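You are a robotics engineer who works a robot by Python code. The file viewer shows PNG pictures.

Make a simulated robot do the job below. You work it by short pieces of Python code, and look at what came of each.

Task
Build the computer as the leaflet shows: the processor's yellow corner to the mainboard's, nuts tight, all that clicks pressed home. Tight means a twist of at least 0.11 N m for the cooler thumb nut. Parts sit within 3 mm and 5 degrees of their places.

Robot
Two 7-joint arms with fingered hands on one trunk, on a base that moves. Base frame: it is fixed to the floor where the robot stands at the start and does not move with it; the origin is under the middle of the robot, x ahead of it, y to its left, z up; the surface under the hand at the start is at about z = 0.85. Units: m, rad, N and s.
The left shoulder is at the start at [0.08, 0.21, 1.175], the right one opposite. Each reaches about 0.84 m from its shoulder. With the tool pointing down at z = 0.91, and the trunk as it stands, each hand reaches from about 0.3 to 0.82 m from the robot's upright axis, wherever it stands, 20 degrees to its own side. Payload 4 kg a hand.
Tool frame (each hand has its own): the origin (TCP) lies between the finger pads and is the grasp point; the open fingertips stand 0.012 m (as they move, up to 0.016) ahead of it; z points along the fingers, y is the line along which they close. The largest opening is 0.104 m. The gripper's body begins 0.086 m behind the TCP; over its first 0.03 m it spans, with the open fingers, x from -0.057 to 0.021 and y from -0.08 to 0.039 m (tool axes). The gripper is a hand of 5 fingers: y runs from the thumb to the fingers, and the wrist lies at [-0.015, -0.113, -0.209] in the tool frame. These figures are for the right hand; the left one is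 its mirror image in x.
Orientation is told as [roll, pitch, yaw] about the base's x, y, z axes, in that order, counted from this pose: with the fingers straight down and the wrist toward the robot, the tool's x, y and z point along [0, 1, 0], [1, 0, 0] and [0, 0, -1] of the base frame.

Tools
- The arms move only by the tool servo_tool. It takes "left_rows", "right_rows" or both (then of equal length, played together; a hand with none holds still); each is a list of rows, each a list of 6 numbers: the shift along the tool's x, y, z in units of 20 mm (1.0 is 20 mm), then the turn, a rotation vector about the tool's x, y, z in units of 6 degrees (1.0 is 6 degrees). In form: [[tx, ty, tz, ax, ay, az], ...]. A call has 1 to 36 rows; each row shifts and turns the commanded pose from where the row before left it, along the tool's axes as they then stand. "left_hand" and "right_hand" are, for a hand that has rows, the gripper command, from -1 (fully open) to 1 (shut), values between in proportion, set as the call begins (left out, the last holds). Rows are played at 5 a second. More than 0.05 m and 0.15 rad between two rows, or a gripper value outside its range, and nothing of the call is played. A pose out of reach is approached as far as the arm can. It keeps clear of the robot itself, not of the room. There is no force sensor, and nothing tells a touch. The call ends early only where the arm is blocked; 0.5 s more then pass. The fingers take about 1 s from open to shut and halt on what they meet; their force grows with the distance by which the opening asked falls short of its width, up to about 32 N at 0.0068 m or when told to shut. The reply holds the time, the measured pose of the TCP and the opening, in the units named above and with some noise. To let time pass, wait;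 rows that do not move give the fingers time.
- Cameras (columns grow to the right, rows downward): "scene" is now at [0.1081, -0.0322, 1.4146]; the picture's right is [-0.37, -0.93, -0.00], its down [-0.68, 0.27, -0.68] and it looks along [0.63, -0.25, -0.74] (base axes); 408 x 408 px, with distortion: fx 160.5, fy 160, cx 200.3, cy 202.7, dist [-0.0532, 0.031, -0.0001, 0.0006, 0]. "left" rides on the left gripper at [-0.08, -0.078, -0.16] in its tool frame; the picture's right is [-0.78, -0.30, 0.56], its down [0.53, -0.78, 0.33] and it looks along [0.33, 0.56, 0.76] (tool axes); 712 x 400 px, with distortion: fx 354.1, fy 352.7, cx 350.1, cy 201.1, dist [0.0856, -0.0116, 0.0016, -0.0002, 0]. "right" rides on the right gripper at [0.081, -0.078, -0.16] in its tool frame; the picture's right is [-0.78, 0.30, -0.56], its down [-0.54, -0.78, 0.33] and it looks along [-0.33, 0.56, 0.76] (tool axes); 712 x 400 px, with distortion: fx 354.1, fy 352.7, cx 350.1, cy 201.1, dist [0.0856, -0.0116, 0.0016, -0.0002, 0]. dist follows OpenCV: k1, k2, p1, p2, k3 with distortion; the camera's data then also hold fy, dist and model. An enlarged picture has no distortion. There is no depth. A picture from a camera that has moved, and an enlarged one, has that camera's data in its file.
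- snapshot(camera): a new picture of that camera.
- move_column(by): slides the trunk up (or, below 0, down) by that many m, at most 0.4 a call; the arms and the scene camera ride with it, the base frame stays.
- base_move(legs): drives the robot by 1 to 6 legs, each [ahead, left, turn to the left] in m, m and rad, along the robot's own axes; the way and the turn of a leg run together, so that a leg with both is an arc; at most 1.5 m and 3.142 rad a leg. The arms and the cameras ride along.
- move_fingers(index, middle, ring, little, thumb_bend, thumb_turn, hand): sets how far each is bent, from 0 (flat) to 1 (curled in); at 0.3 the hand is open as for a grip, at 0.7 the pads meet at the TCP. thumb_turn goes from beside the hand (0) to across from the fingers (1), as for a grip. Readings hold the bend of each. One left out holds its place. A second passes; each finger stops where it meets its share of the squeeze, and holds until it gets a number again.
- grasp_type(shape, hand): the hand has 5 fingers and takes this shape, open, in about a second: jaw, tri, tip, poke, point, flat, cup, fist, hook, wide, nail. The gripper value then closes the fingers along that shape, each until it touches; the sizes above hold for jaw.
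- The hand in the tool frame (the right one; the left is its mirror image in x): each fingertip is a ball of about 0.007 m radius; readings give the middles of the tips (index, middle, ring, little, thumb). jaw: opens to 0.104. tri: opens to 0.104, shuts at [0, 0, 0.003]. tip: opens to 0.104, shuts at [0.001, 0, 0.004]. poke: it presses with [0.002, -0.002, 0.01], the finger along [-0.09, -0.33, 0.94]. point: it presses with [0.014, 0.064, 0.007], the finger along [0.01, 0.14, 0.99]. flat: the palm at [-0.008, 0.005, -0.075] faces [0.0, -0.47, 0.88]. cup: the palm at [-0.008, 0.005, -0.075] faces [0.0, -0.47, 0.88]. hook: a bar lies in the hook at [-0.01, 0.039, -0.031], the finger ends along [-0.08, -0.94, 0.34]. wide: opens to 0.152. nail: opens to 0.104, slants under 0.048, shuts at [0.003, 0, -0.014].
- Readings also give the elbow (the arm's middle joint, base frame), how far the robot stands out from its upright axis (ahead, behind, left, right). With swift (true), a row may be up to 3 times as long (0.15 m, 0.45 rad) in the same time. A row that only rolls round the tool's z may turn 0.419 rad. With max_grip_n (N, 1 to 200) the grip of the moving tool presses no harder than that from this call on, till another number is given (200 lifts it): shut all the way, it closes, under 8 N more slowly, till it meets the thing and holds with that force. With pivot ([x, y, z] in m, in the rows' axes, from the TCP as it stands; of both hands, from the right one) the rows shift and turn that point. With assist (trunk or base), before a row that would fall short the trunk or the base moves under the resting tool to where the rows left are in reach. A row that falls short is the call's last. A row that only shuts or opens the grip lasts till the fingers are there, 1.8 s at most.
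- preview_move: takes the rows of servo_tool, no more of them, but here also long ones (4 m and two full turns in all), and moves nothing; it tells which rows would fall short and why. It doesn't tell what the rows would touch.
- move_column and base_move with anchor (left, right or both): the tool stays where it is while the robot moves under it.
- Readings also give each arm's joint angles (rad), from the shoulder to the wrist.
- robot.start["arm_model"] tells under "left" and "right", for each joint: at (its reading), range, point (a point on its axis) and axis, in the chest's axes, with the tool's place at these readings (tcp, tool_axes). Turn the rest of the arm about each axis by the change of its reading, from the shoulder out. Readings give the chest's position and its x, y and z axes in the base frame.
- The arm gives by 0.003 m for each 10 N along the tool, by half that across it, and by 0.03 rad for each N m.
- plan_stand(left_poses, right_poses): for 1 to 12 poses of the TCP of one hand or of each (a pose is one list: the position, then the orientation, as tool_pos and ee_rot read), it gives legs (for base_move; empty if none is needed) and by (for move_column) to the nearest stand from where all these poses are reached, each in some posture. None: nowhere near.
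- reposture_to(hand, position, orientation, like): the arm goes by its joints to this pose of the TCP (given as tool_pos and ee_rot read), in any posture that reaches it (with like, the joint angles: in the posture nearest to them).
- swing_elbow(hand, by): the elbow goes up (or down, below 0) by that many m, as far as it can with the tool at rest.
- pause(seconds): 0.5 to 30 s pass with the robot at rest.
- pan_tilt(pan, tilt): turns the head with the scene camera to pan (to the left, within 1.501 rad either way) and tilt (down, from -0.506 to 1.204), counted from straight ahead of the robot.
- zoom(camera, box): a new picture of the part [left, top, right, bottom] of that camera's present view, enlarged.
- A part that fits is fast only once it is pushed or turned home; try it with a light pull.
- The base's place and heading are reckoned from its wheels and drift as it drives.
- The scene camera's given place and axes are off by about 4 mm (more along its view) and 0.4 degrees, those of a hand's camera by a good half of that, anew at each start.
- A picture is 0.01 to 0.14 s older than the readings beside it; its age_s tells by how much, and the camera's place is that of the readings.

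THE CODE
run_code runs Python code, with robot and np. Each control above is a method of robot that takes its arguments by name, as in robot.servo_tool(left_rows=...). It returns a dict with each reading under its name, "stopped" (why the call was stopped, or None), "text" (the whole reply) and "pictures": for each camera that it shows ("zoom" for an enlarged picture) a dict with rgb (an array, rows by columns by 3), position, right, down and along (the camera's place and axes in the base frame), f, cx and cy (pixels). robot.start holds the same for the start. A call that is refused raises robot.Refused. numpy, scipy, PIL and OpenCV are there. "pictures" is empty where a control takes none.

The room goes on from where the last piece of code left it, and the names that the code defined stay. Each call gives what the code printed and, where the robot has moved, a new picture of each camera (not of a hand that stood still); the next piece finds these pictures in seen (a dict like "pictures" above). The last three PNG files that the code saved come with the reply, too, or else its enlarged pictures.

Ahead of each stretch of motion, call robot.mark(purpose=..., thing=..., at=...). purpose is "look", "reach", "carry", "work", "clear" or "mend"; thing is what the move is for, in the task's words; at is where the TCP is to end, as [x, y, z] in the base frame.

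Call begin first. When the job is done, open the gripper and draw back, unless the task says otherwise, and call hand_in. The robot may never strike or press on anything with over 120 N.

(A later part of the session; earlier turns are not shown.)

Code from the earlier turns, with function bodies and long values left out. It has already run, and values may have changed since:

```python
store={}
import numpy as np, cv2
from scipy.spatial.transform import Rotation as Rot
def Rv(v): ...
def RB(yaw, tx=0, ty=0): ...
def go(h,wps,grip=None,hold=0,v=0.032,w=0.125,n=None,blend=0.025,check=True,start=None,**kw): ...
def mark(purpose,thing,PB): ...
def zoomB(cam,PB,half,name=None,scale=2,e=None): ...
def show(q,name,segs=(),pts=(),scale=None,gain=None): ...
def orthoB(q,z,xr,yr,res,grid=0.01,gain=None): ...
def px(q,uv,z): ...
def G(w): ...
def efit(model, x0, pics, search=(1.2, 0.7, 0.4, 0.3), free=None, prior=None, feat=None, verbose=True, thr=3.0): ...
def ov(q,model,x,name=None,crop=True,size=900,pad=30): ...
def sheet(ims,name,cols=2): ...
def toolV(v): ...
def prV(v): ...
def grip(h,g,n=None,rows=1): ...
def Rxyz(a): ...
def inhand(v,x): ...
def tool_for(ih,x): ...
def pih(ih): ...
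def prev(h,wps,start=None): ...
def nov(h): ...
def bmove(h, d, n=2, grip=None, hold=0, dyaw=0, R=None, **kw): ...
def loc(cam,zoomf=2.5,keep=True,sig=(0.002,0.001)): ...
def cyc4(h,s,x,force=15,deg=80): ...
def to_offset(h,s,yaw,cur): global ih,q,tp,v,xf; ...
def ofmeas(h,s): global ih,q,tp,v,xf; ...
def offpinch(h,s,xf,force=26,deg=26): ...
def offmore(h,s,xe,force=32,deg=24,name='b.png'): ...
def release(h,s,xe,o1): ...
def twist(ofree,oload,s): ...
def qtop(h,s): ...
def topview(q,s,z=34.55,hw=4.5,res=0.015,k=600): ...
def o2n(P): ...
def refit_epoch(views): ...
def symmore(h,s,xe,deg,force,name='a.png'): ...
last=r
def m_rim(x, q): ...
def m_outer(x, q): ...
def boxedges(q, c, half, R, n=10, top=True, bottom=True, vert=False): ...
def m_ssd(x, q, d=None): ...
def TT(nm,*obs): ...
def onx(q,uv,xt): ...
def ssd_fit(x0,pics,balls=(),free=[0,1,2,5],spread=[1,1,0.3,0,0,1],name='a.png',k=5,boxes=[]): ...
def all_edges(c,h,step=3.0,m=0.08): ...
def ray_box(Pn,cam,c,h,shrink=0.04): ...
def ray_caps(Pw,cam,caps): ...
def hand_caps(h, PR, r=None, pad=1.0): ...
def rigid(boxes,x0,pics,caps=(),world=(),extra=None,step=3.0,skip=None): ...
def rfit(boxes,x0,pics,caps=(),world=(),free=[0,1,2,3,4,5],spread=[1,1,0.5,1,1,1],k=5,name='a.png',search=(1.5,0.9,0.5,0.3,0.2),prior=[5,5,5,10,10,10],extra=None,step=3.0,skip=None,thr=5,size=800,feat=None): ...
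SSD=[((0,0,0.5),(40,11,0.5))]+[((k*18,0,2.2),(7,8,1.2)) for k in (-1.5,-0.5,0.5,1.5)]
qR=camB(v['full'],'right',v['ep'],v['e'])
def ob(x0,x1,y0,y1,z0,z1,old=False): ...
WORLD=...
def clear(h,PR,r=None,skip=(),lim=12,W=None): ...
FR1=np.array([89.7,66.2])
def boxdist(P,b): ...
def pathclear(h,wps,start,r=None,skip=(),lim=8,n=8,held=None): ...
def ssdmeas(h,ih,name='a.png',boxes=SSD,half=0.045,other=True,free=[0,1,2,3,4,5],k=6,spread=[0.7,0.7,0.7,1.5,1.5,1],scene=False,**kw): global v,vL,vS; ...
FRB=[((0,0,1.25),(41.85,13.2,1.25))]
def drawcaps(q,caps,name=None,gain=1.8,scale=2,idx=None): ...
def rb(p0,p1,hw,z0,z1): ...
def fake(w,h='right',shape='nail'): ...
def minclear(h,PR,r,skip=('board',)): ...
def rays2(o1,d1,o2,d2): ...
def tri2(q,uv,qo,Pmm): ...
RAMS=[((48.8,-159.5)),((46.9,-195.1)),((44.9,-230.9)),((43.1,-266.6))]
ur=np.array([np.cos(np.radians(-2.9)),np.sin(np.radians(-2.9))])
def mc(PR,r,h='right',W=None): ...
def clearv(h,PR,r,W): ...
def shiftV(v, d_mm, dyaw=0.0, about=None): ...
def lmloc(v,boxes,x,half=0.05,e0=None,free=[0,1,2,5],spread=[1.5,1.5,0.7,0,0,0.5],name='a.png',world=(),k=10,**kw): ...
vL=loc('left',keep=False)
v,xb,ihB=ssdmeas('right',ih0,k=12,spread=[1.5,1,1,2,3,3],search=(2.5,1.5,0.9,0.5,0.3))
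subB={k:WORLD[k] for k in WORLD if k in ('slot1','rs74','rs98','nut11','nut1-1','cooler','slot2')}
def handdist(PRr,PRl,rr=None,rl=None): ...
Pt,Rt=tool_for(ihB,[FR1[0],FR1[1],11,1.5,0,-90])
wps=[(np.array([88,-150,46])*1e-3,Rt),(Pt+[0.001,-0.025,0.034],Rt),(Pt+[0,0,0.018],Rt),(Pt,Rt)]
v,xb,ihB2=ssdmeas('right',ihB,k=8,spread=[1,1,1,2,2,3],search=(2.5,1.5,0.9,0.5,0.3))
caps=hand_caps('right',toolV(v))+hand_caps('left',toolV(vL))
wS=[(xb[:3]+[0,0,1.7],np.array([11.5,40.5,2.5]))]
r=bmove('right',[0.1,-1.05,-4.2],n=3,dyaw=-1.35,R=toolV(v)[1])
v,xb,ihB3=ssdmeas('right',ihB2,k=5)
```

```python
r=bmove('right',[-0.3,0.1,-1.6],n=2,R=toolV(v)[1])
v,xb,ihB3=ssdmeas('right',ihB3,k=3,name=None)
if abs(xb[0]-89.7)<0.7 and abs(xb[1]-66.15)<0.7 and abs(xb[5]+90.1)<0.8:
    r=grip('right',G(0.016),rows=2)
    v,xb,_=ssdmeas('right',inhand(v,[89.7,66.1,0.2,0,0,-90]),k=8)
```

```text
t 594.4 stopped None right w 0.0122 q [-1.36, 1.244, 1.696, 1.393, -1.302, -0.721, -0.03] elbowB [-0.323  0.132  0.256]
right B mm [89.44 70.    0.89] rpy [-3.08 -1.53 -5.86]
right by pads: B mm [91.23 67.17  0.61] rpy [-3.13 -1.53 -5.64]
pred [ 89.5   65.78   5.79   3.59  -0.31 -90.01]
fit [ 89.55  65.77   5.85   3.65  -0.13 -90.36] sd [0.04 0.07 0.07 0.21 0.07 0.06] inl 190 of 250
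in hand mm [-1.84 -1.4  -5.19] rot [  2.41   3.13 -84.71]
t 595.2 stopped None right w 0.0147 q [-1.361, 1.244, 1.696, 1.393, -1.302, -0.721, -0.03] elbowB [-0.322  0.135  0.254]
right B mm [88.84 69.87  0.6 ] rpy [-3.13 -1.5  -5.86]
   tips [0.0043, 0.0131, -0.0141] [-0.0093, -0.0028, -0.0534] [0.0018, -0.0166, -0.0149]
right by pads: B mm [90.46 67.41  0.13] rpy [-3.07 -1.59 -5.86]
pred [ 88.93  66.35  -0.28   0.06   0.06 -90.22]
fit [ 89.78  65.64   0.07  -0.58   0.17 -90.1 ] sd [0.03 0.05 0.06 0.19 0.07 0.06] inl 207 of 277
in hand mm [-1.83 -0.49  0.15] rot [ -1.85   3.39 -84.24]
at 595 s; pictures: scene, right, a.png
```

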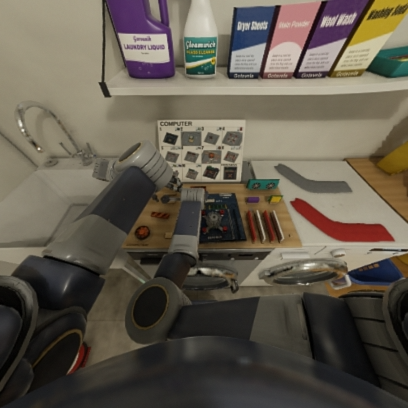

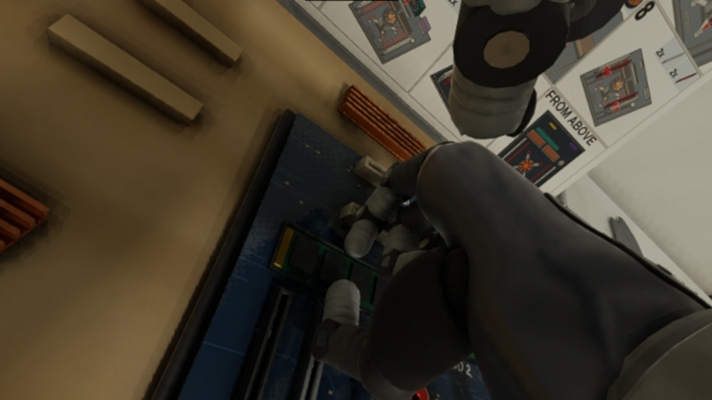

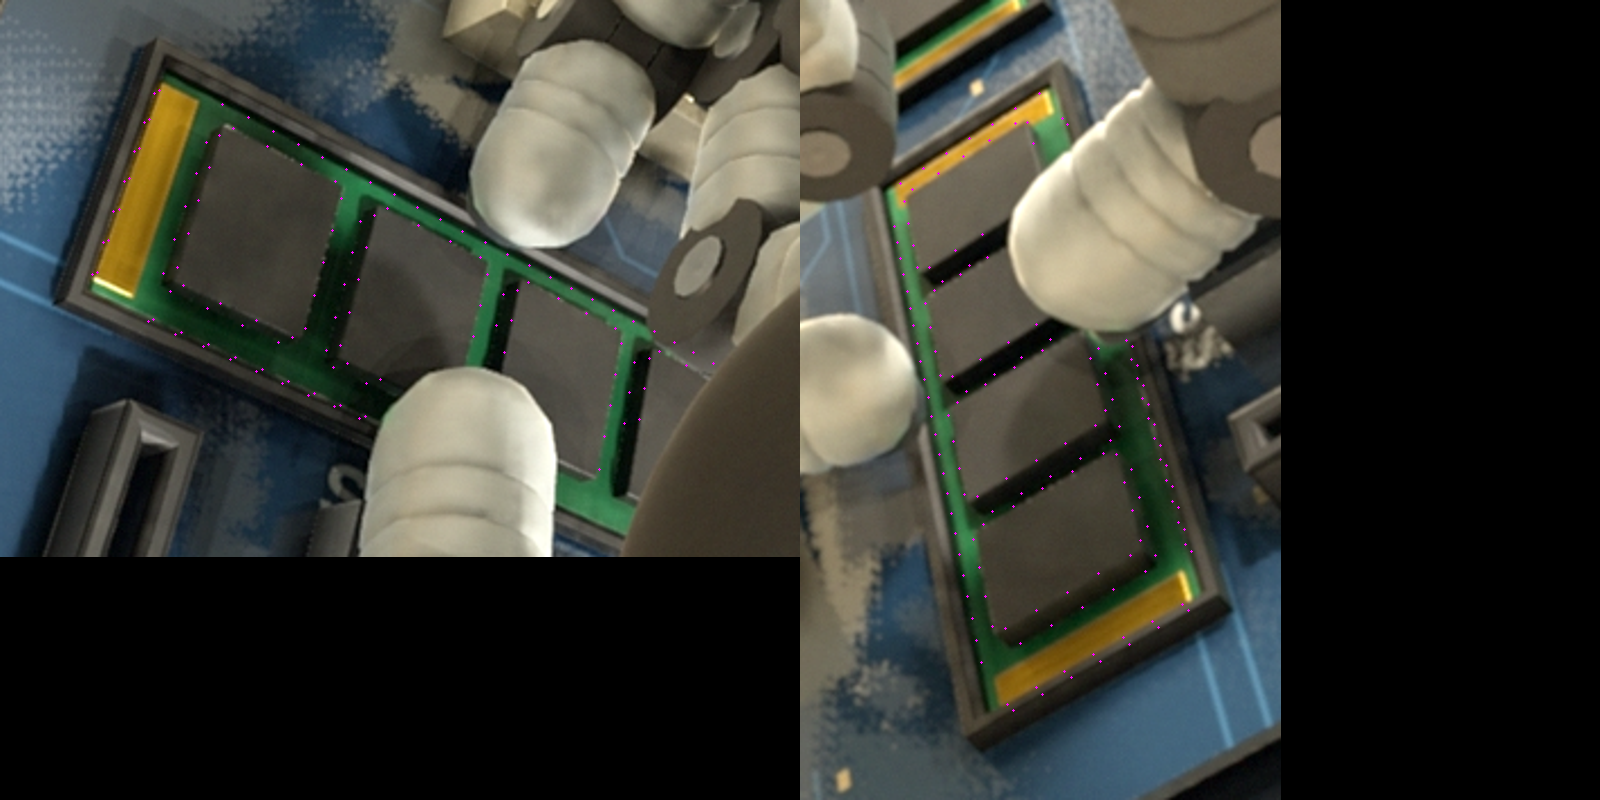

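```python
store['R_H1']=zoomB('right',np.array([55,205,-10])*1e-3,0.05,None,2,e=v['e']); store['R_H2']=zoomB('right',np.array([215,45,-10])*1e-3,0.05,None,2,e=v['e'])
xSB=xb.copy(); xSA=np.array([90.5,-29.8,0,0,0,-89.4])
vS=loc('scene',keep=False)
def batlines(cl,r=10,hh=3.2):
    a=np.arctan2(cl[1],cl[0]); t=np.linspace(0,2*np.pi,37)[:-1]; L=[np.c_[r*np.cos(t),r*np.sin(t),np.full(len(t),hh)]]
    t=a+np.linspace(-1.2,1.2,14); L.append(np.c_[r*np.cos(t),r*np.sin(t),np.zeros(len(t))]); return L
def m_bat(x,q):
    R=Rxyz(x[3:6]); cl=(q['position']*1e3-x[:3])@R; return [l@R.T+x[:3] for l in batlines(cl)]
qs=zoomB('scene',np.array([76,-182,-14])*1e-3,0.03,None,2,e=vS['e']); ql=zoomB('left',np.array([76,-182,-14])*1e-3,0.03,None,2,e=vL['e'])
print(px(store['R_ssdB'],(311,302),-0.0127))
xbat=efit(m_bat,np.array([76,-182,-15.9,0,0,0.]),[store['R_ssdB']],search=(2,1.2,0.7,0.4),free=[0,1])
qr=zoomB('scene',np.array([90,-96,2])*1e-3,0.03,None,2,e=vS['e'])
sheet([ov(store['R_ssdB'],m_bat,xbat,size=600),ov(qs,m_bat,xbat,size=600),orthoB(qr,0.0025,(0.07,0.11),(-0.116,-0.076),0.00006,grid=0.002),orthoB(qR,0.0025,(0.07,0.11),(-0.116,-0.076),0.00006,grid=0.002)],'a.png')
res=[]; sub={k:WORLD[k] for k in ('ram1','ram2','ramh1','ramh2','plug','plugholder','board','rs-98','power')}
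for yaw in range(60,141,10):
    for roll in (-10,-5,0,5,10,15):
        R=RB(yaw)@Rv(np.radians([0,-roll,0])); P=xbat[:3]+[0,0,0.5]-R@[2.7,0,-6.7]
        c=clearv('right',(P*1e-3,R),fake(0.022),sub); res.append((c[0][0],yaw,roll,c[:2]))
for t in res:
    if t[0]>0: print(t)
```

```text
scene pads 25 rms 0.32 e [ 0.27  0.1   0.56 -0.01 -0.85  1.05]
[ 0.0751 -0.1828 -0.0127]
fit [  75.11 -183.01  -15.9     0.      0.      0.  ] sd [0.04 0.05] n 45 inl 41
(0.7, 70, 15, [(0.7, 'plug', 'ring_mid'), (5.1, 'ramh2', 'th_tip')])
(1.3, 80, 10, [(1.3, 'plug', 'ring_mid'), (10.0, 'ramh2', 'th_tip')])
(4.7, 80, 15, [(4.7, 'plug', 'ring_mid'), (9.2, 'ramh2', 'th_tip')])
(0.9, 90, 5, [(0.9, 'plug', 'lit_mid'), (11.7, 'board', 'idx_mid')])
(4.0, 90, 10, [(4.0, 'plug', 'lit_mid'), (11.4, 'board', 'idx_mid')])
(7.4, 90, 15, [(7.4, 'plug', 'lit_mid'), (10.6, 'ramh1', 'idx_tip')])
(1.5, 100, 5, [(1.5, 'plug', 'lit_mid'), (7.1, 'ramh1', 'idx_mid')])
(4.8, 100, 10, [(4.8, 'plug', 'lit_mid'), (6.2, 'ramh1', 'idx_mid')])
(5.2, 100, 15, [(5.2, 'ramh1', 'idx_mid'), (5.7, 'ram1', 'idx_prox')])
(1.7, 110, 5, [(1.7, 'ramh1', 'idx_mid'), (2.1, 'plug', 'lit_mid')])
(0.8, 110, 10, [(0.8, 'ramh1', 'idx_mid'), (3.2, 'ram1', 'idx_prox')])
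at 595 s; pictures: a.png
```

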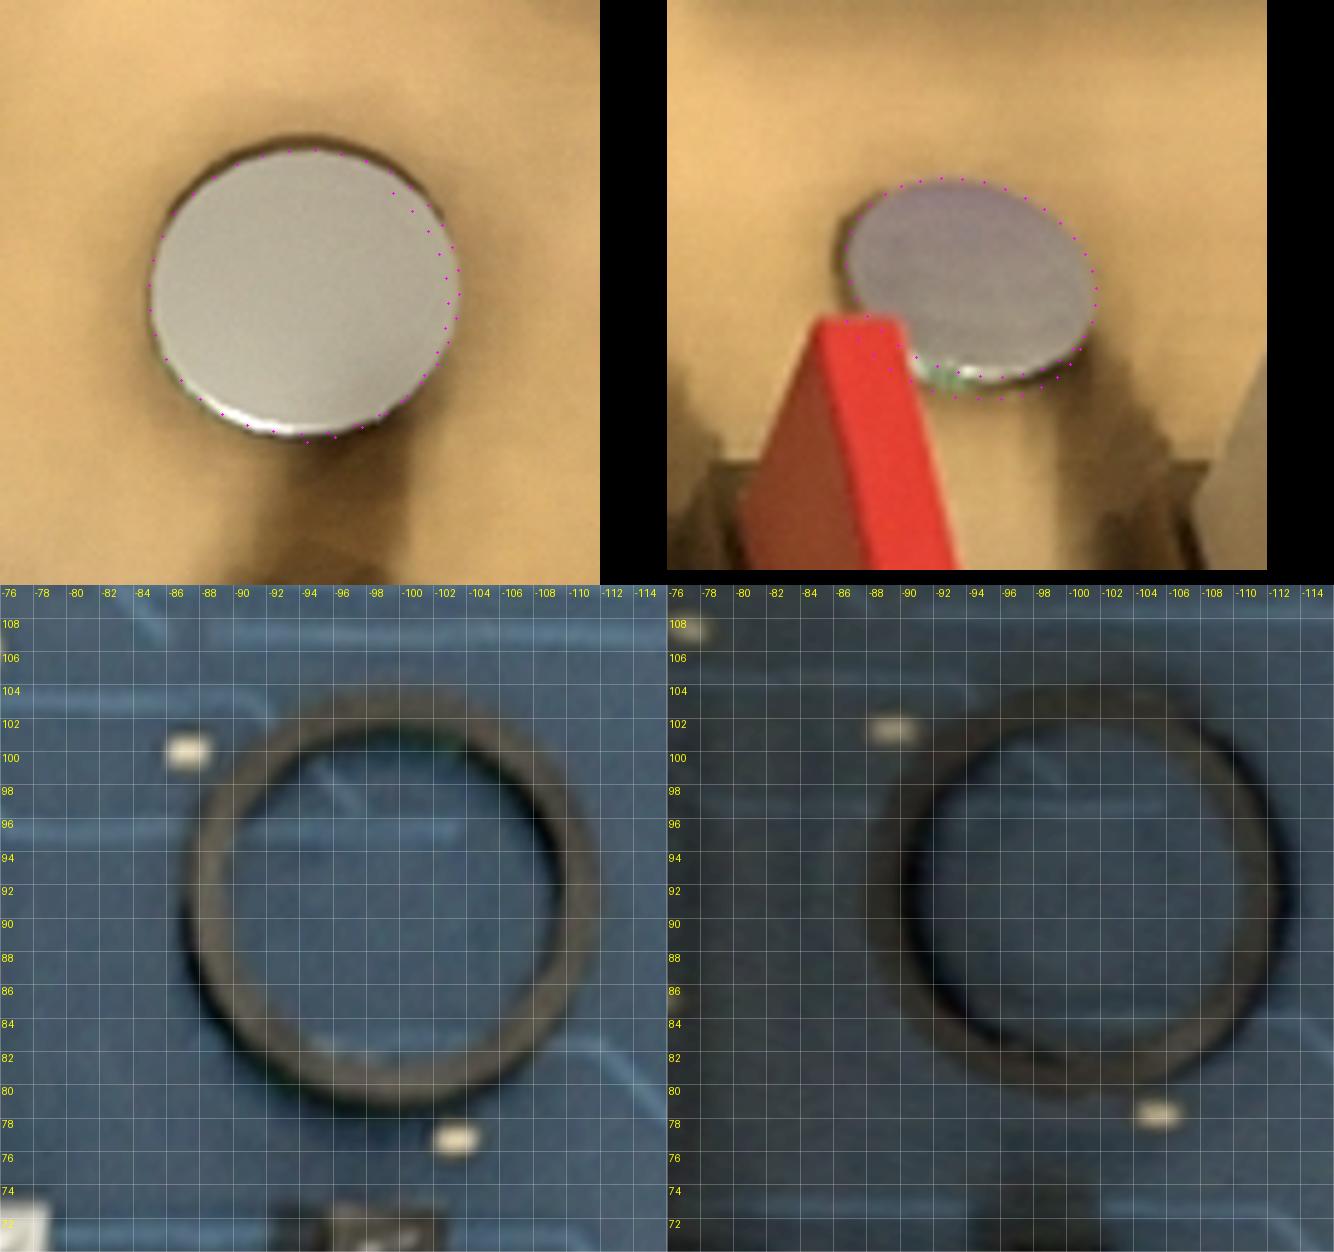

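```python
RING=np.array([91.7,-99.9])
for yaw,roll in ((90,8),(85,10),(80,12)):
    Rb=RB(yaw)@Rv(np.radians([0,-roll,0])); Pb=xbat[:3]+[0,0,0.5]-Rb@[3.0,0,-6.7]; Pr=np.r_[RING,3]-Rb@[3.0,0,-6.7]
    wps=[(np.array([92,62,48])*1e-3,RB(-3)),(np.array([92,-60,55])*1e-3,RB(45)),((Pb+[0,0,50])*1e-3,Rb),(Pb*1e-3,Rb),((Pb+[0,0,45])*1e-3,Rb),((Pr+[0,0,25])*1e-3,Rb),(Pr*1e-3,Rb)]
    print(yaw,roll,prev('right',wps,toolV(v))); pathclear('right',wps[:4],toolV(v),r=fake(0.022),lim=7); print(clear('right',(Pr*1e-3,Rb),fake(0.015)))
```

```text
90 8 every row is in reach
    (6.2, 'board:th_tip', [90.0, 67.0, 0.0])
    (-0.7, 'slot1:idx_tip', [90.0, 67.0, 0.0])
    (-0.7, 'rs74:th_tip', [90.0, 67.0, 0.0])
    (2.7, 'plug:ring_mid', [79.0, -183.0, -22.0])
['board:idx_tip 3.0']
85 10 every row is in reach
    (6.2, 'board:th_tip', [90.0, 67.0, 0.0])
    (-0.7, 'slot1:idx_tip', [90.0, 67.0, 0.0])
    (-0.7, 'rs74:th_tip', [90.0, 67.0, 0.0])
    (2.7, 'plug:ring_mid', [79.0, -183.0, -21.0])
['board:idx_tip 3.0']
80 12 every row is in reach
    (6.2, 'board:th_tip', [90.0, 67.0, 0.0])
    (-0.7, 'slot1:idx_tip', [90.0, 67.0, 0.0])
    (-0.7, 'rs74:th_tip', [90.0, 67.0, 0.0])
    (2.3, 'plug:ring_mid', [79.0, -184.0, -21.0])
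    (4.4, 'ram3:th_prox', [79.0, -184.0, -21.0])
['board:idx_tip 2.9']
at 595 s; pictures: scene
```

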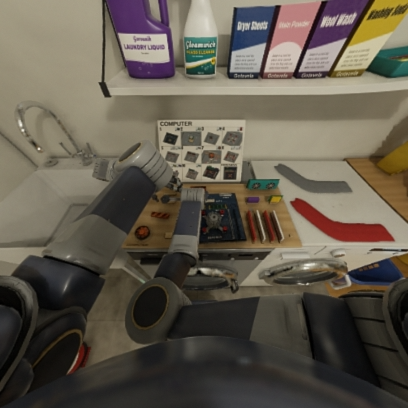

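```python
Rb=RB(90)@Rv(np.radians([0,-9,0])); Pb=xbat[:3]+[0,0,0.5]-Rb@[3.0,0,-6.7]
wps=[(np.array([92,60,45])*1e-3,toolV(v)[1]),(np.array([94,-60,58])*1e-3,RB(45)),((Pb+[0,0,60])*1e-3,Rb),((Pb+[0,0,18])*1e-3,Rb)]
mark('reach','battery',Pb*1e-3)
r=go('right',wps,start=toolV(v),grip=G(0.022),v=0.028,w=0.12)
v=loc('right'); prV(v); print(np.round(Pb,2),r['right_fingertips'][0],r['right_fingertips'][4])
qa=zoomB('right',xbat[:3]*1e-3,0.04,None,2,e=v['e']); show(qa,'b.png')
xbat2=efit(m_bat,xbat,[qa],search=(2,1.2,0.7,0.4),free=[0,1]); ov(qa,m_bat,xbat2,'a.png',size=500)
```

```text
t 600.2 stopped None right w 0.0222 q [-0.318, 1.15, 1.463, 1.136, -0.611, -1.892, -2.429] elbowB [-0.12  -0.055  0.223]
right B mm [  80.23 -180.57   -4.41] rpy [-8.85 -0.12 90.29]
right pads 8 rms 2.55 e [ 0.93  0.46  2.2  -0.01  3.18  0.26]
right by pads: B mm [  82.1  -182.71   -5.37] rpy [-8.78 -0.23 90.23]
[  79.12 -183.01  -21.55] [0.0037, 0.0196, -0.0137] [0.0026, -0.0195, -0.0154]
fit [  75.07 -183.12  -15.9     0.      0.      0.  ] sd [0.04 0.03] n 48 inl 41
at 600 s; pictures: scene, right, b.png, a.png
```

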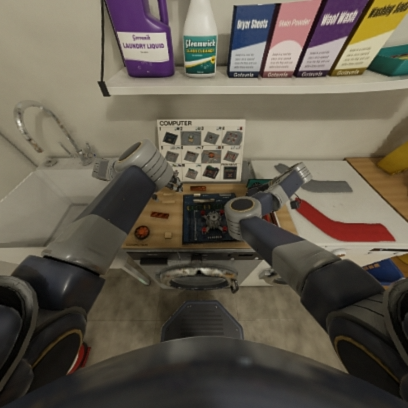

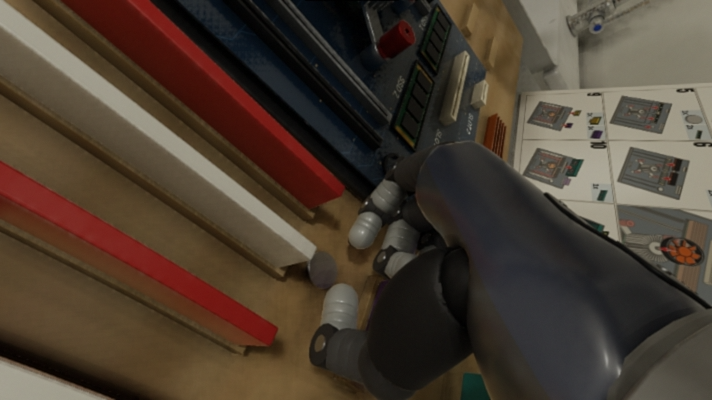

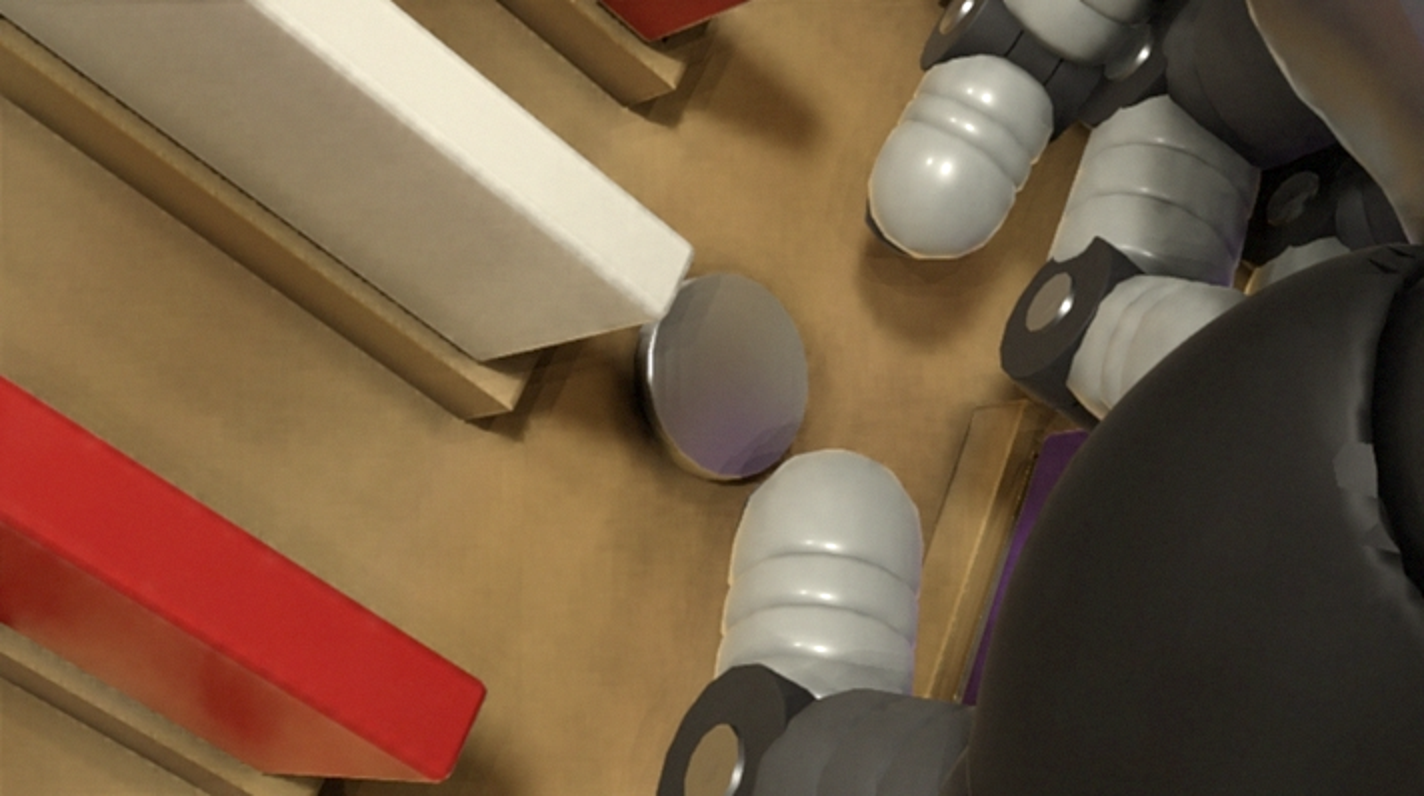

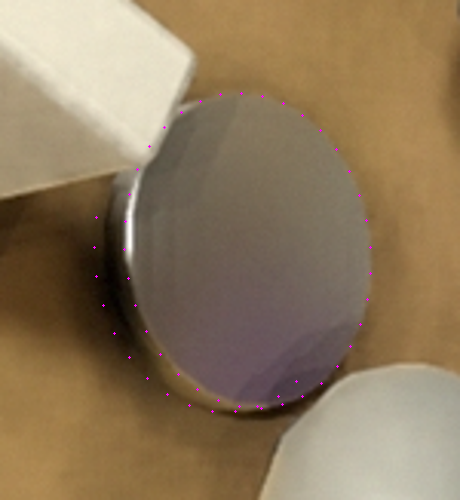

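```python
d=np.array([79.1-82.1,-183.05+182.7,-21.4+5.0])
Rv_=toolV(v)[1]; P0=toolV(v)[0]
r=go('right',[(P0+np.array([d[0],d[1],d[2]*0.45])*1e-3,Rv_),(P0+d*1e-3,Rv_)],start=toolV(v),n=5,blend=0.004)
ve=v['e'].copy(); v=loc('right',keep=False); prV(v); print(r['right_fingertips'][0],r['right_fingertips'][4])
qa=zoomB('right',xbat[:3]*1e-3,0.035,None,2,e=v['e'])
xbat2=efit(m_bat,xbat,[qa],search=(2,1.2,0.7,0.4),free=[0,1]); pih(inhand(v,xbat2))
caps=hand_caps('right',toolV(v),pad=0); drawcaps(qa,caps,'a.png',idx=[0,12])
vL=loc('left',keep=False); ql=zoomB('left',xbat[:3]*1e-3+[0.01,0,0.01],0.035,None,2,e=vL['e']); drawcaps(ql,caps,'b.png',idx=[0,12],gain=1.5)
```

```text
t 601.5 stopped None right w 0.0222 q [-0.316, 1.121, 1.473, 1.127, -0.592, -1.871, -2.442] elbowB [-0.124 -0.057  0.213]
right B mm [  75.5  -180.67  -19.69] rpy [-8.77 -0.24 90.25]
right pads 3 (pose from readings)
right by pads: B mm [  75.5  -180.67  -19.69] rpy [-8.77 -0.24 90.25]
[0.0037, 0.0196, -0.0137] [0.0026, -0.0195, -0.0154]
fit [  72.97 -182.33  -15.9     0.      0.      0.  ] sd [0.08 0.1 ] n 24 inl 13
in hand mm [ 1.93 -1.63 -4.14] rot [ -0.28   8.77 -90.25]
left pads 17 rms 0.57 e [ 0.22  1.19  1.5  -0.7   0.76  0.68]
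at 602 s; pictures: scene, right, a.png, b.png
```

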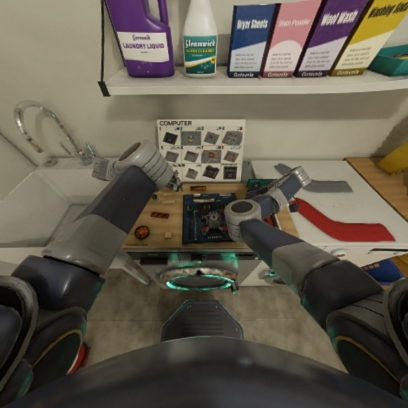

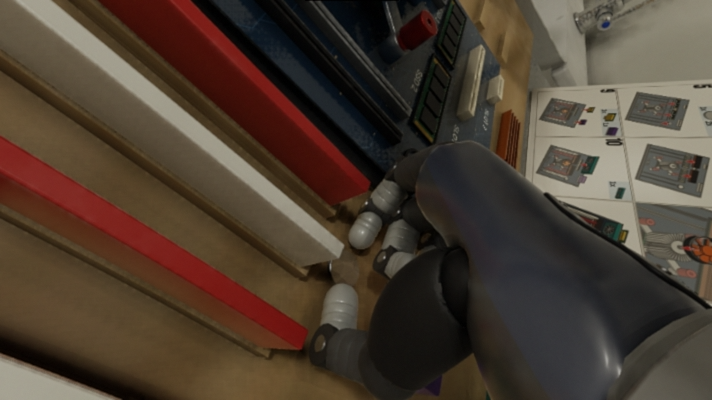

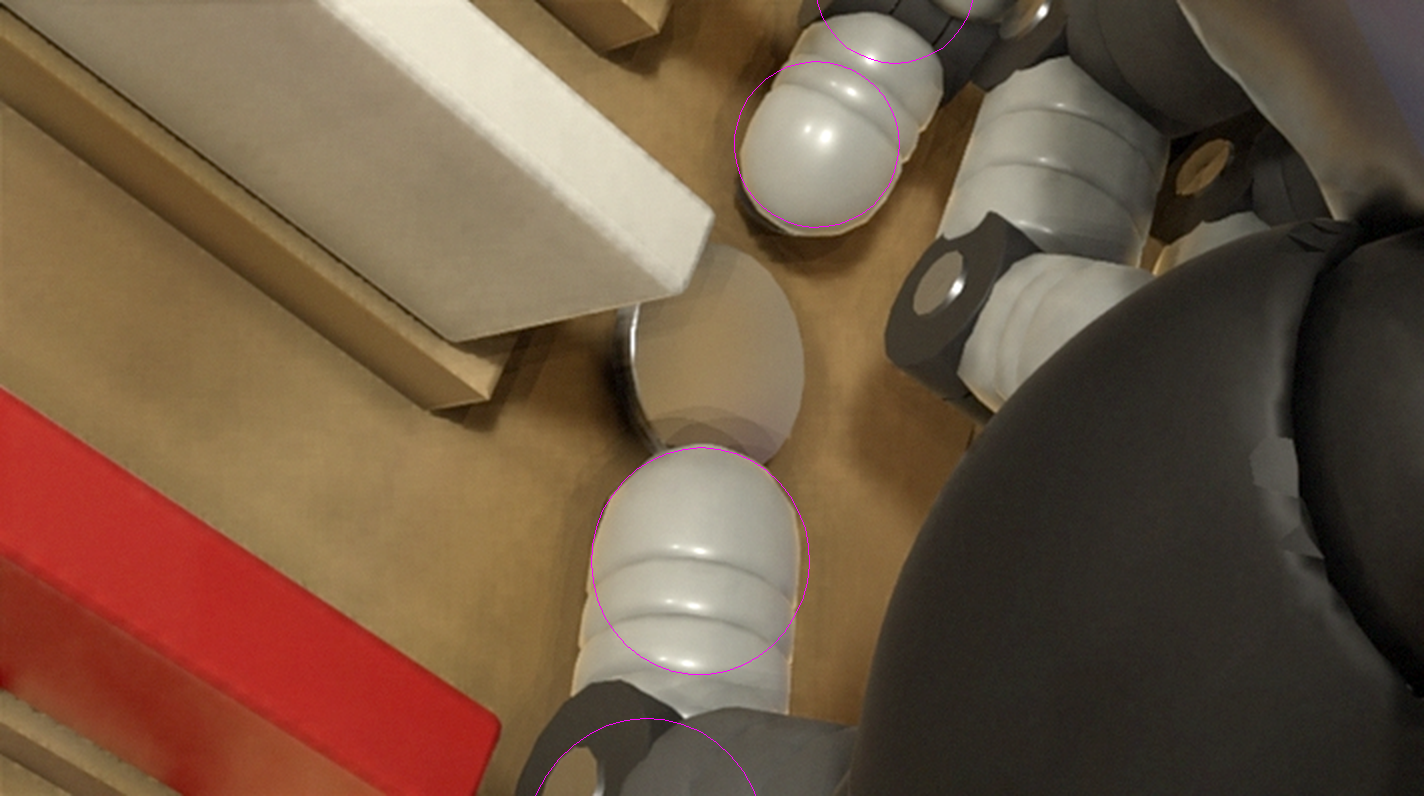

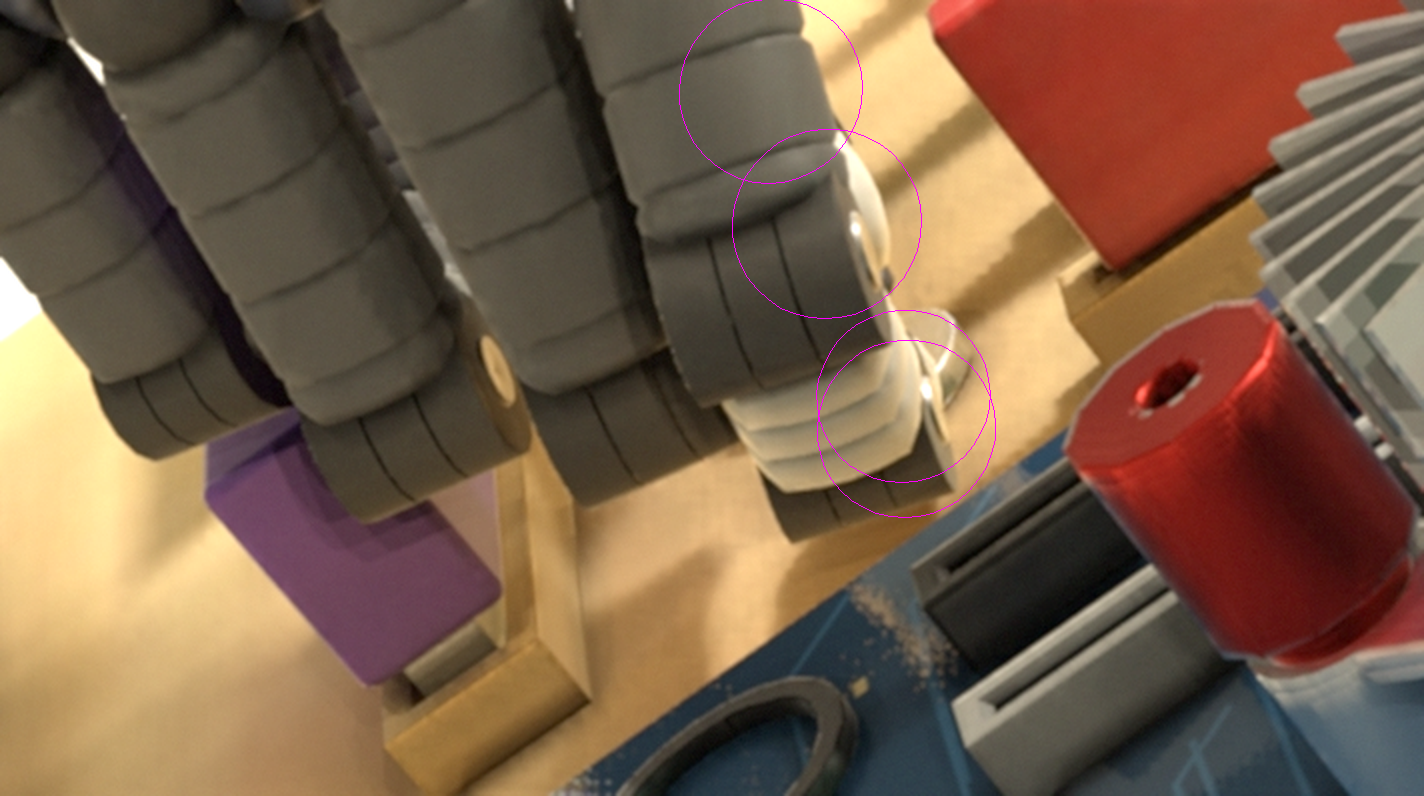

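```python
def pboxfit(x0,pics,free,world=(),caps=(),name='a.png',search=(1.5,0.9,0.5,0.3),step=4.0,prior=None,skip=None,size=800,thr=5):
    # x = cx,cy,ztop,yaw,L,t,h : one upright box with free sizes
    def lines(x): return all_edges((0,0,-x0[6]/2),(x0[4]/2,x0[5]/2,x0[6]/2),step)
    base=[l/np.array([x0[4],x0[5],x0[6]]) for l in lines(x0) if not(skip and skip(l))]; vis={}
    R=Rxyz([0,0,x0[3]]); sc=np.array(x0[4:7])
    for q in pics:
        cam=q['position']*1e3; cl=(cam-x0[:3])@R; ls=[]
        for l in base:
            hid=ray_box(l*sc,cl,np.array([0,0,-x0[6]/2]),sc/2); Pw=(l*sc)@R.T+x0[:3]
            for b in world:
                Rw=Rxyz([0,0,b[2]]); hid|=ray_box((Pw-b[0])@Rw,(cam-b[0])@Rw,np.zeros(3),b[1],-0.3)
            if len(caps): hid|=ray_caps(Pw,cam,caps)
            if (~hid).sum()>1: ls.append(l[~hid])
        vis[id(q['rgb'])]=ls
    def model(x,q):
        R=Rxyz([0,0,x[3]]); return [(l*x[4:7])@R.T+x[:3] for l in vis[id(q['rgb'])]]
    x=efit(model,np.array(x0,float),pics,search=search,free=free,prior=prior,thr=thr)
    if name: sheet([ov(p,model,x,size=size,pad=30) for p in pics if model(x,p)],name)
    return x
XR=[]
for i,b in enumerate(RAMS):
    c=np.array(b)-66.5*ur
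    x=pboxfit(np.array([c[0],c[1],20.5,-2.9,133,6.4,29.]),[store['R_ssdB'],store['S_ram']],free=[0,1,2,3,4,5,6],world=[WORLD['ram%d'%(j+1)] for j in range(4) if j!=i],name='r%d.png'%i if i in (1,) else None,prior=[3,3,3,3,3,1,3])
    XR.append(x)
```

```text
fit [ -16.72 -156.29   19.46   -2.79  132.16    6.19   27.28] sd [0.09 0.06 0.17 0.04 0.13 0.06 0.18] n 130 inl 130
fit [ -19.2  -191.79   20.25   -2.91  132.53    6.69   26.35] sd [0.09 0.07 0.17 0.04 0.12 0.05 0.14] n 144 inl 141
fit [ -20.76 -227.71   20.24   -2.81  132.41    6.23   30.59] sd [0.12 0.13 0.26 0.04 0.13 0.06 0.14] n 135 inl 123
fit [ -22.54 -263.88   19.61   -2.95  132.53    6.76   26.13] sd [0.14 0.18 0.31 0.04 0.11 0.06 0.11] n 127 inl 125
at 602 s; pictures: r1.png
```

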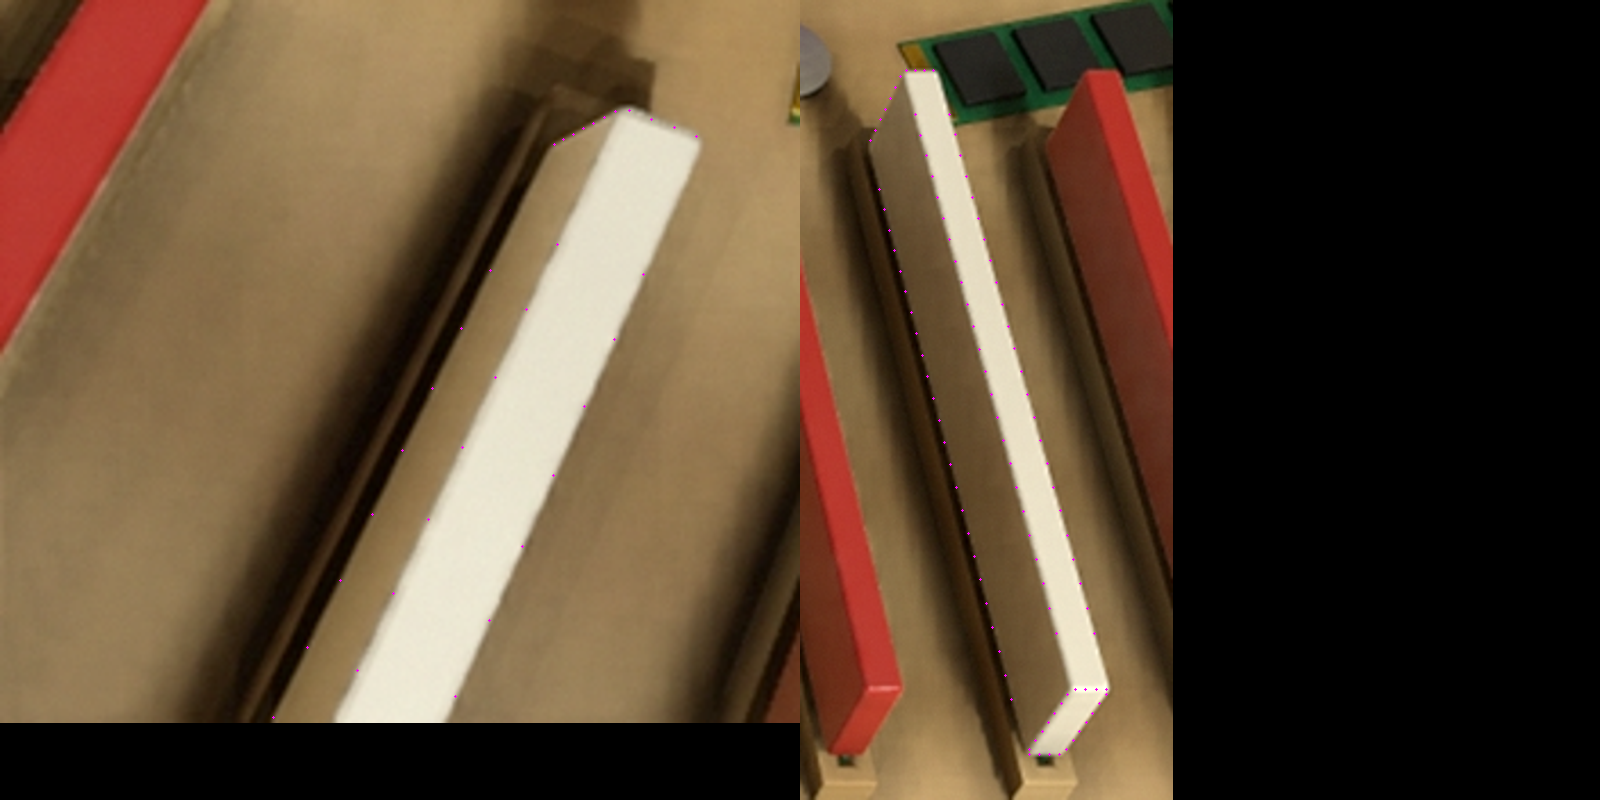

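```python
def camfit(v,items,zooms,e0=None,extra=None,name='a.png',search=(2.5,1.5,0.9,0.5,0.3),rot=False):
    # items: (boxes, pose); finds the shift of the camera that makes all of them fit
    h=v['cam']
    if e0 is not None: v['e']=np.array(e0)
    pics=[zoomB(h,np.array(P)*1e-3,hf,None,2,e=v['e']) for P,hf in zooms]; caps=hand_caps(h,toolV(v)) if h!='scene' else []; vis={}
    for q in pics:
        cam=q['position']*1e3; ls=[]
        for i,(bx,x) in enumerate(items):
            for l in rigid(bx,x,[q],caps,step=5.0)(np.array(x,float),q):
                hid=np.zeros(len(l),bool)
                for j,(bx2,x2) in enumerate(items):
                    if j!=i:
                        R2=Rxyz(x2[3:6])
                        for c,hh in bx2: hid|=ray_box((l-x2[:3])@R2,(cam-x2[:3])@R2,np.array(c),np.array(hh),-0.3)
                if (~hid).sum()>1: ls.append(l[~hid])
        if extra: ls+=extra(q)
        vis[id(q['rgb'])]=ls
    model=lambda x,q:[l+x[:3] for l in vis[id(q['rgb'])]]
    x=efit(model,np.zeros(3),pics,search=search,thr=5)
    if name: sheet([ov(p,model,x,size=700,pad=20) for p in pics],name)
    shiftV(v,-x[:3]); prV(v); return v
RAMB=[((0,0,-13.15),(66.3,3.2,13.15))]
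xr_=[np.array([x[0],x[1],20.0,0,0,x[3]]) for x in XR]
def batvis(q):
    out=[]; cam=q['position']*1e3; caps=hand_caps('right',toolV(v))
    for l in m_bat(xbat,q)[:1]:
        hid=ray_caps(l,cam,caps); b=WORLD['ram2']; Rw=Rxyz([0,0,b[2]]); hid|=ray_box((l-b[0])@Rw,(cam-b[0])@Rw,np.zeros(3),b[1],-0.5); out.append(l[~hid])
    return out
v=camfit(v,[(SSD,xSA)]+[(RAMB,x) for x in xr_[:3]],[((90,-30,0),0.05),((55,-190,0),0.05),((-10,-200,10),0.05)],e0=ve,extra=batvis)
pih(inhand(v,xbat))
```

```text
fit [ 1.22 -0.27 -0.56] sd [0.05 0.02 0.03] n 485 inl 384
right by pads: B mm [  76.15 -182.54  -20.1 ] rpy [-8.7  -0.35 90.19]
in hand mm [ 0.39 -0.44 -4.31] rot [ -0.38   8.7  -90.19]
at 602 s; pictures: a.png
```

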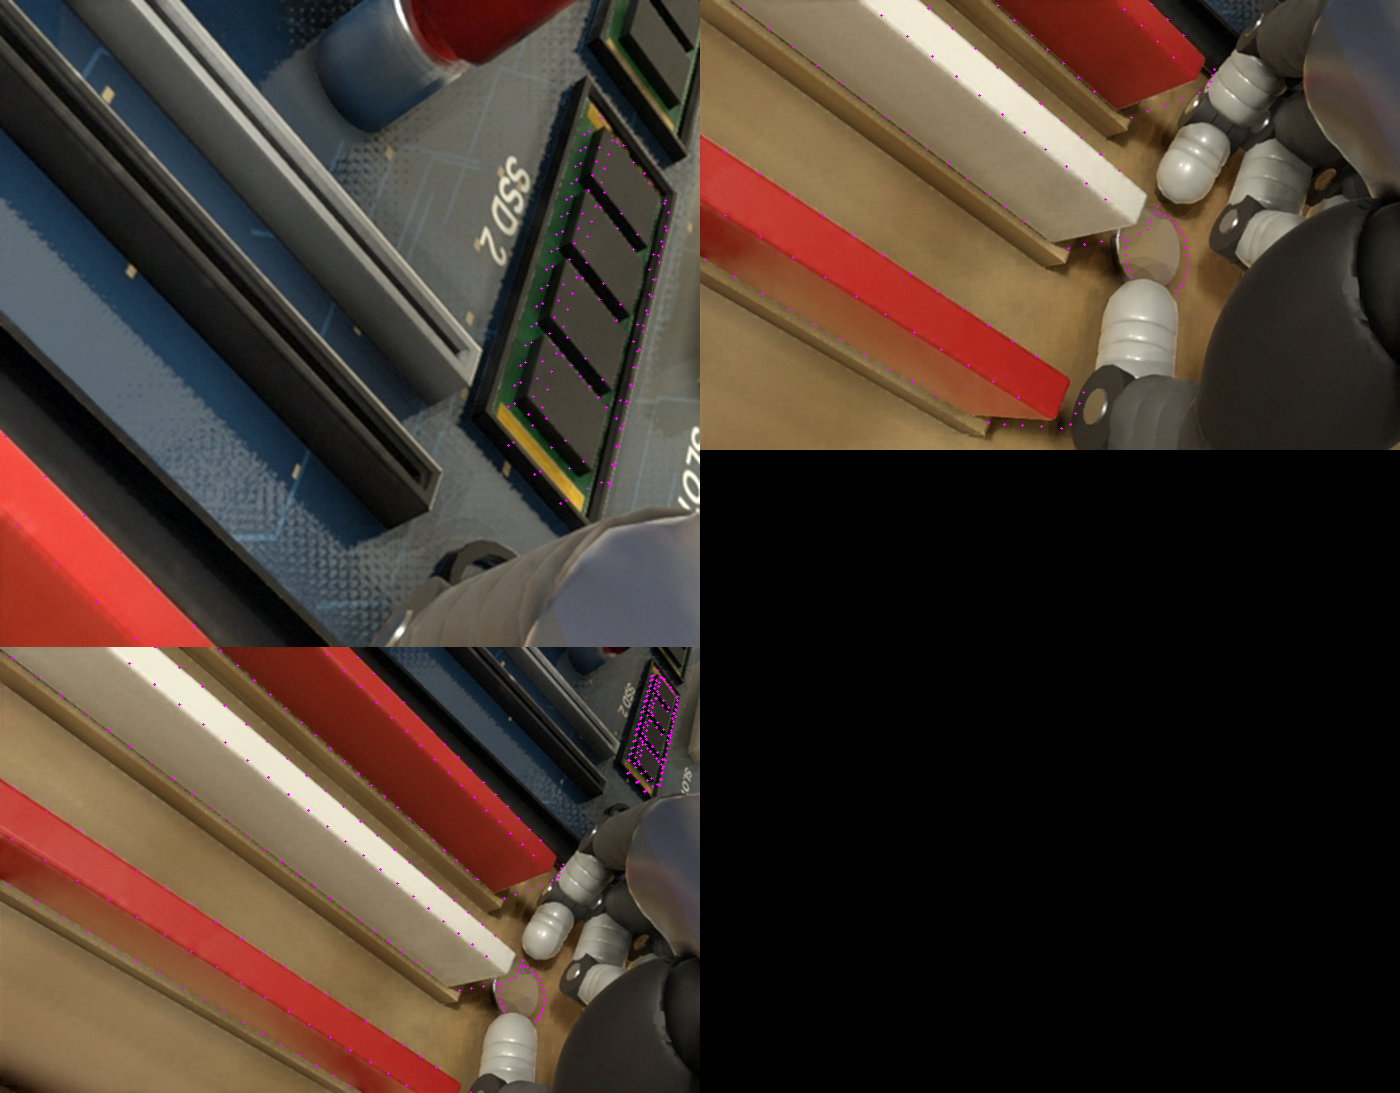

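```python
shiftV(v,[2.8,0,0])
v=camfit(v,[(SSD,xSA)]+[(RAMB,x) for x in xr_[:3]],[((90,-30,0),0.05),((60,-190,0),0.04)],extra=batvis,search=(1.2,0.8,0.5,0.3))
pih(inhand(v,xbat))
```

```text
fit [-0.22  0.13 -0.03] sd [0.04 0.02 0.03] n 237 inl 180
right by pads: B mm [  79.17 -182.68  -20.07] rpy [-8.7  -0.35 90.19]
in hand mm [ 3.39 -0.29 -4.74] rot [ -0.38   8.7  -90.19]
at 602 s; pictures: a.png
```

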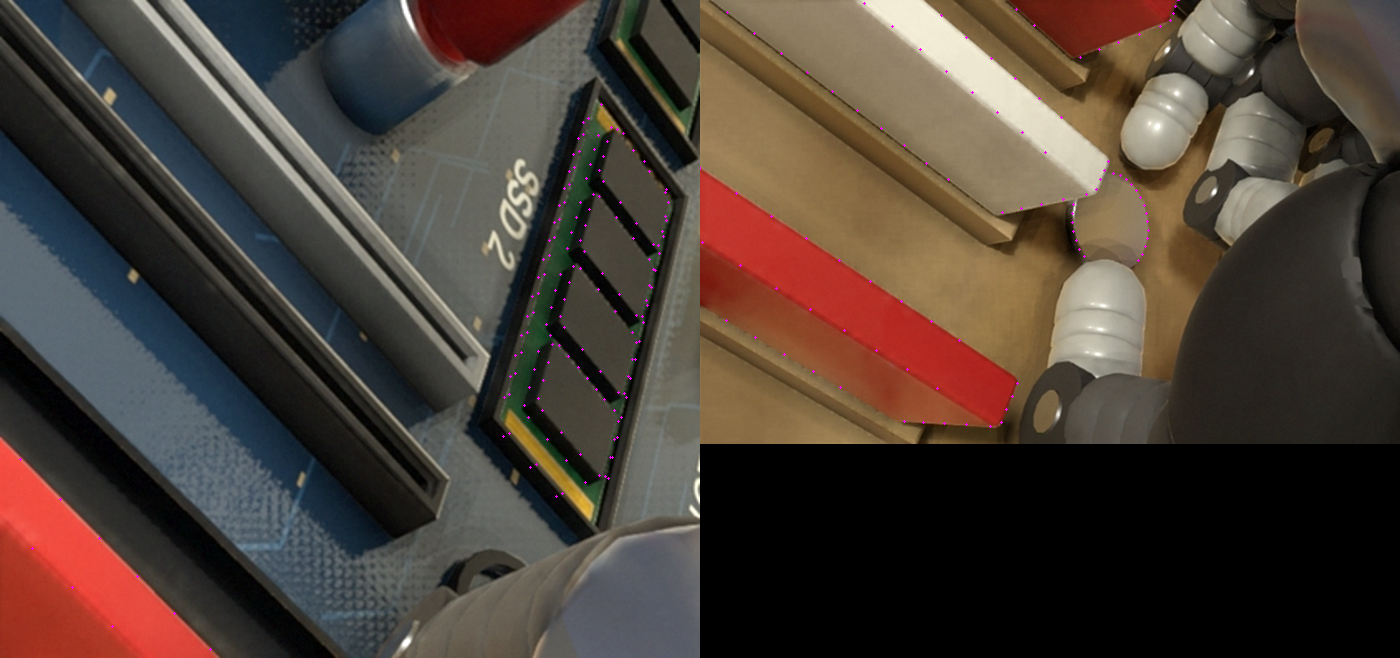

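```python
Rv_=toolV(v)[1]
r=bmove('right',[0,-0.2,-1.4],n=2,R=Rv_)
r=grip('right',G(0.006),4,rows=2)
ve=v['e'].copy(); v=nov('right'); v['e']=ve; prV(v)
qa=zoomB('right',xbat[:3]*1e-3,0.03,None,2,e=v['e']); show(qa,'a.png')
```

```text
t 602.0 stopped None right w 0.0222 q [-0.316, 1.119, 1.473, 1.126, -0.59, -1.869, -2.442] elbowB [-0.124 -0.057  0.213]
right B mm [  75.46 -182.01  -20.77] rpy [-8.79 -0.24 90.18]
t 603.3 stopped None right w 0.0129 q [-0.314, 1.121, 1.471, 1.124, -0.59, -1.869, -2.442] elbowB [-0.124 -0.057  0.213]
right B mm [  75.61 -181.94  -20.34] rpy [-8.82 -0.22 90.17]
   tips [0.0032, 0.0139, -0.0134] [-0.0075, -0.0027, -0.0534] [0.0031, -0.0161, -0.0149]
right by pads: B mm [  79.28 -183.95  -20.71] rpy [-8.75 -0.32 90.12]
at 603 s; pictures: scene, right, a.png
```

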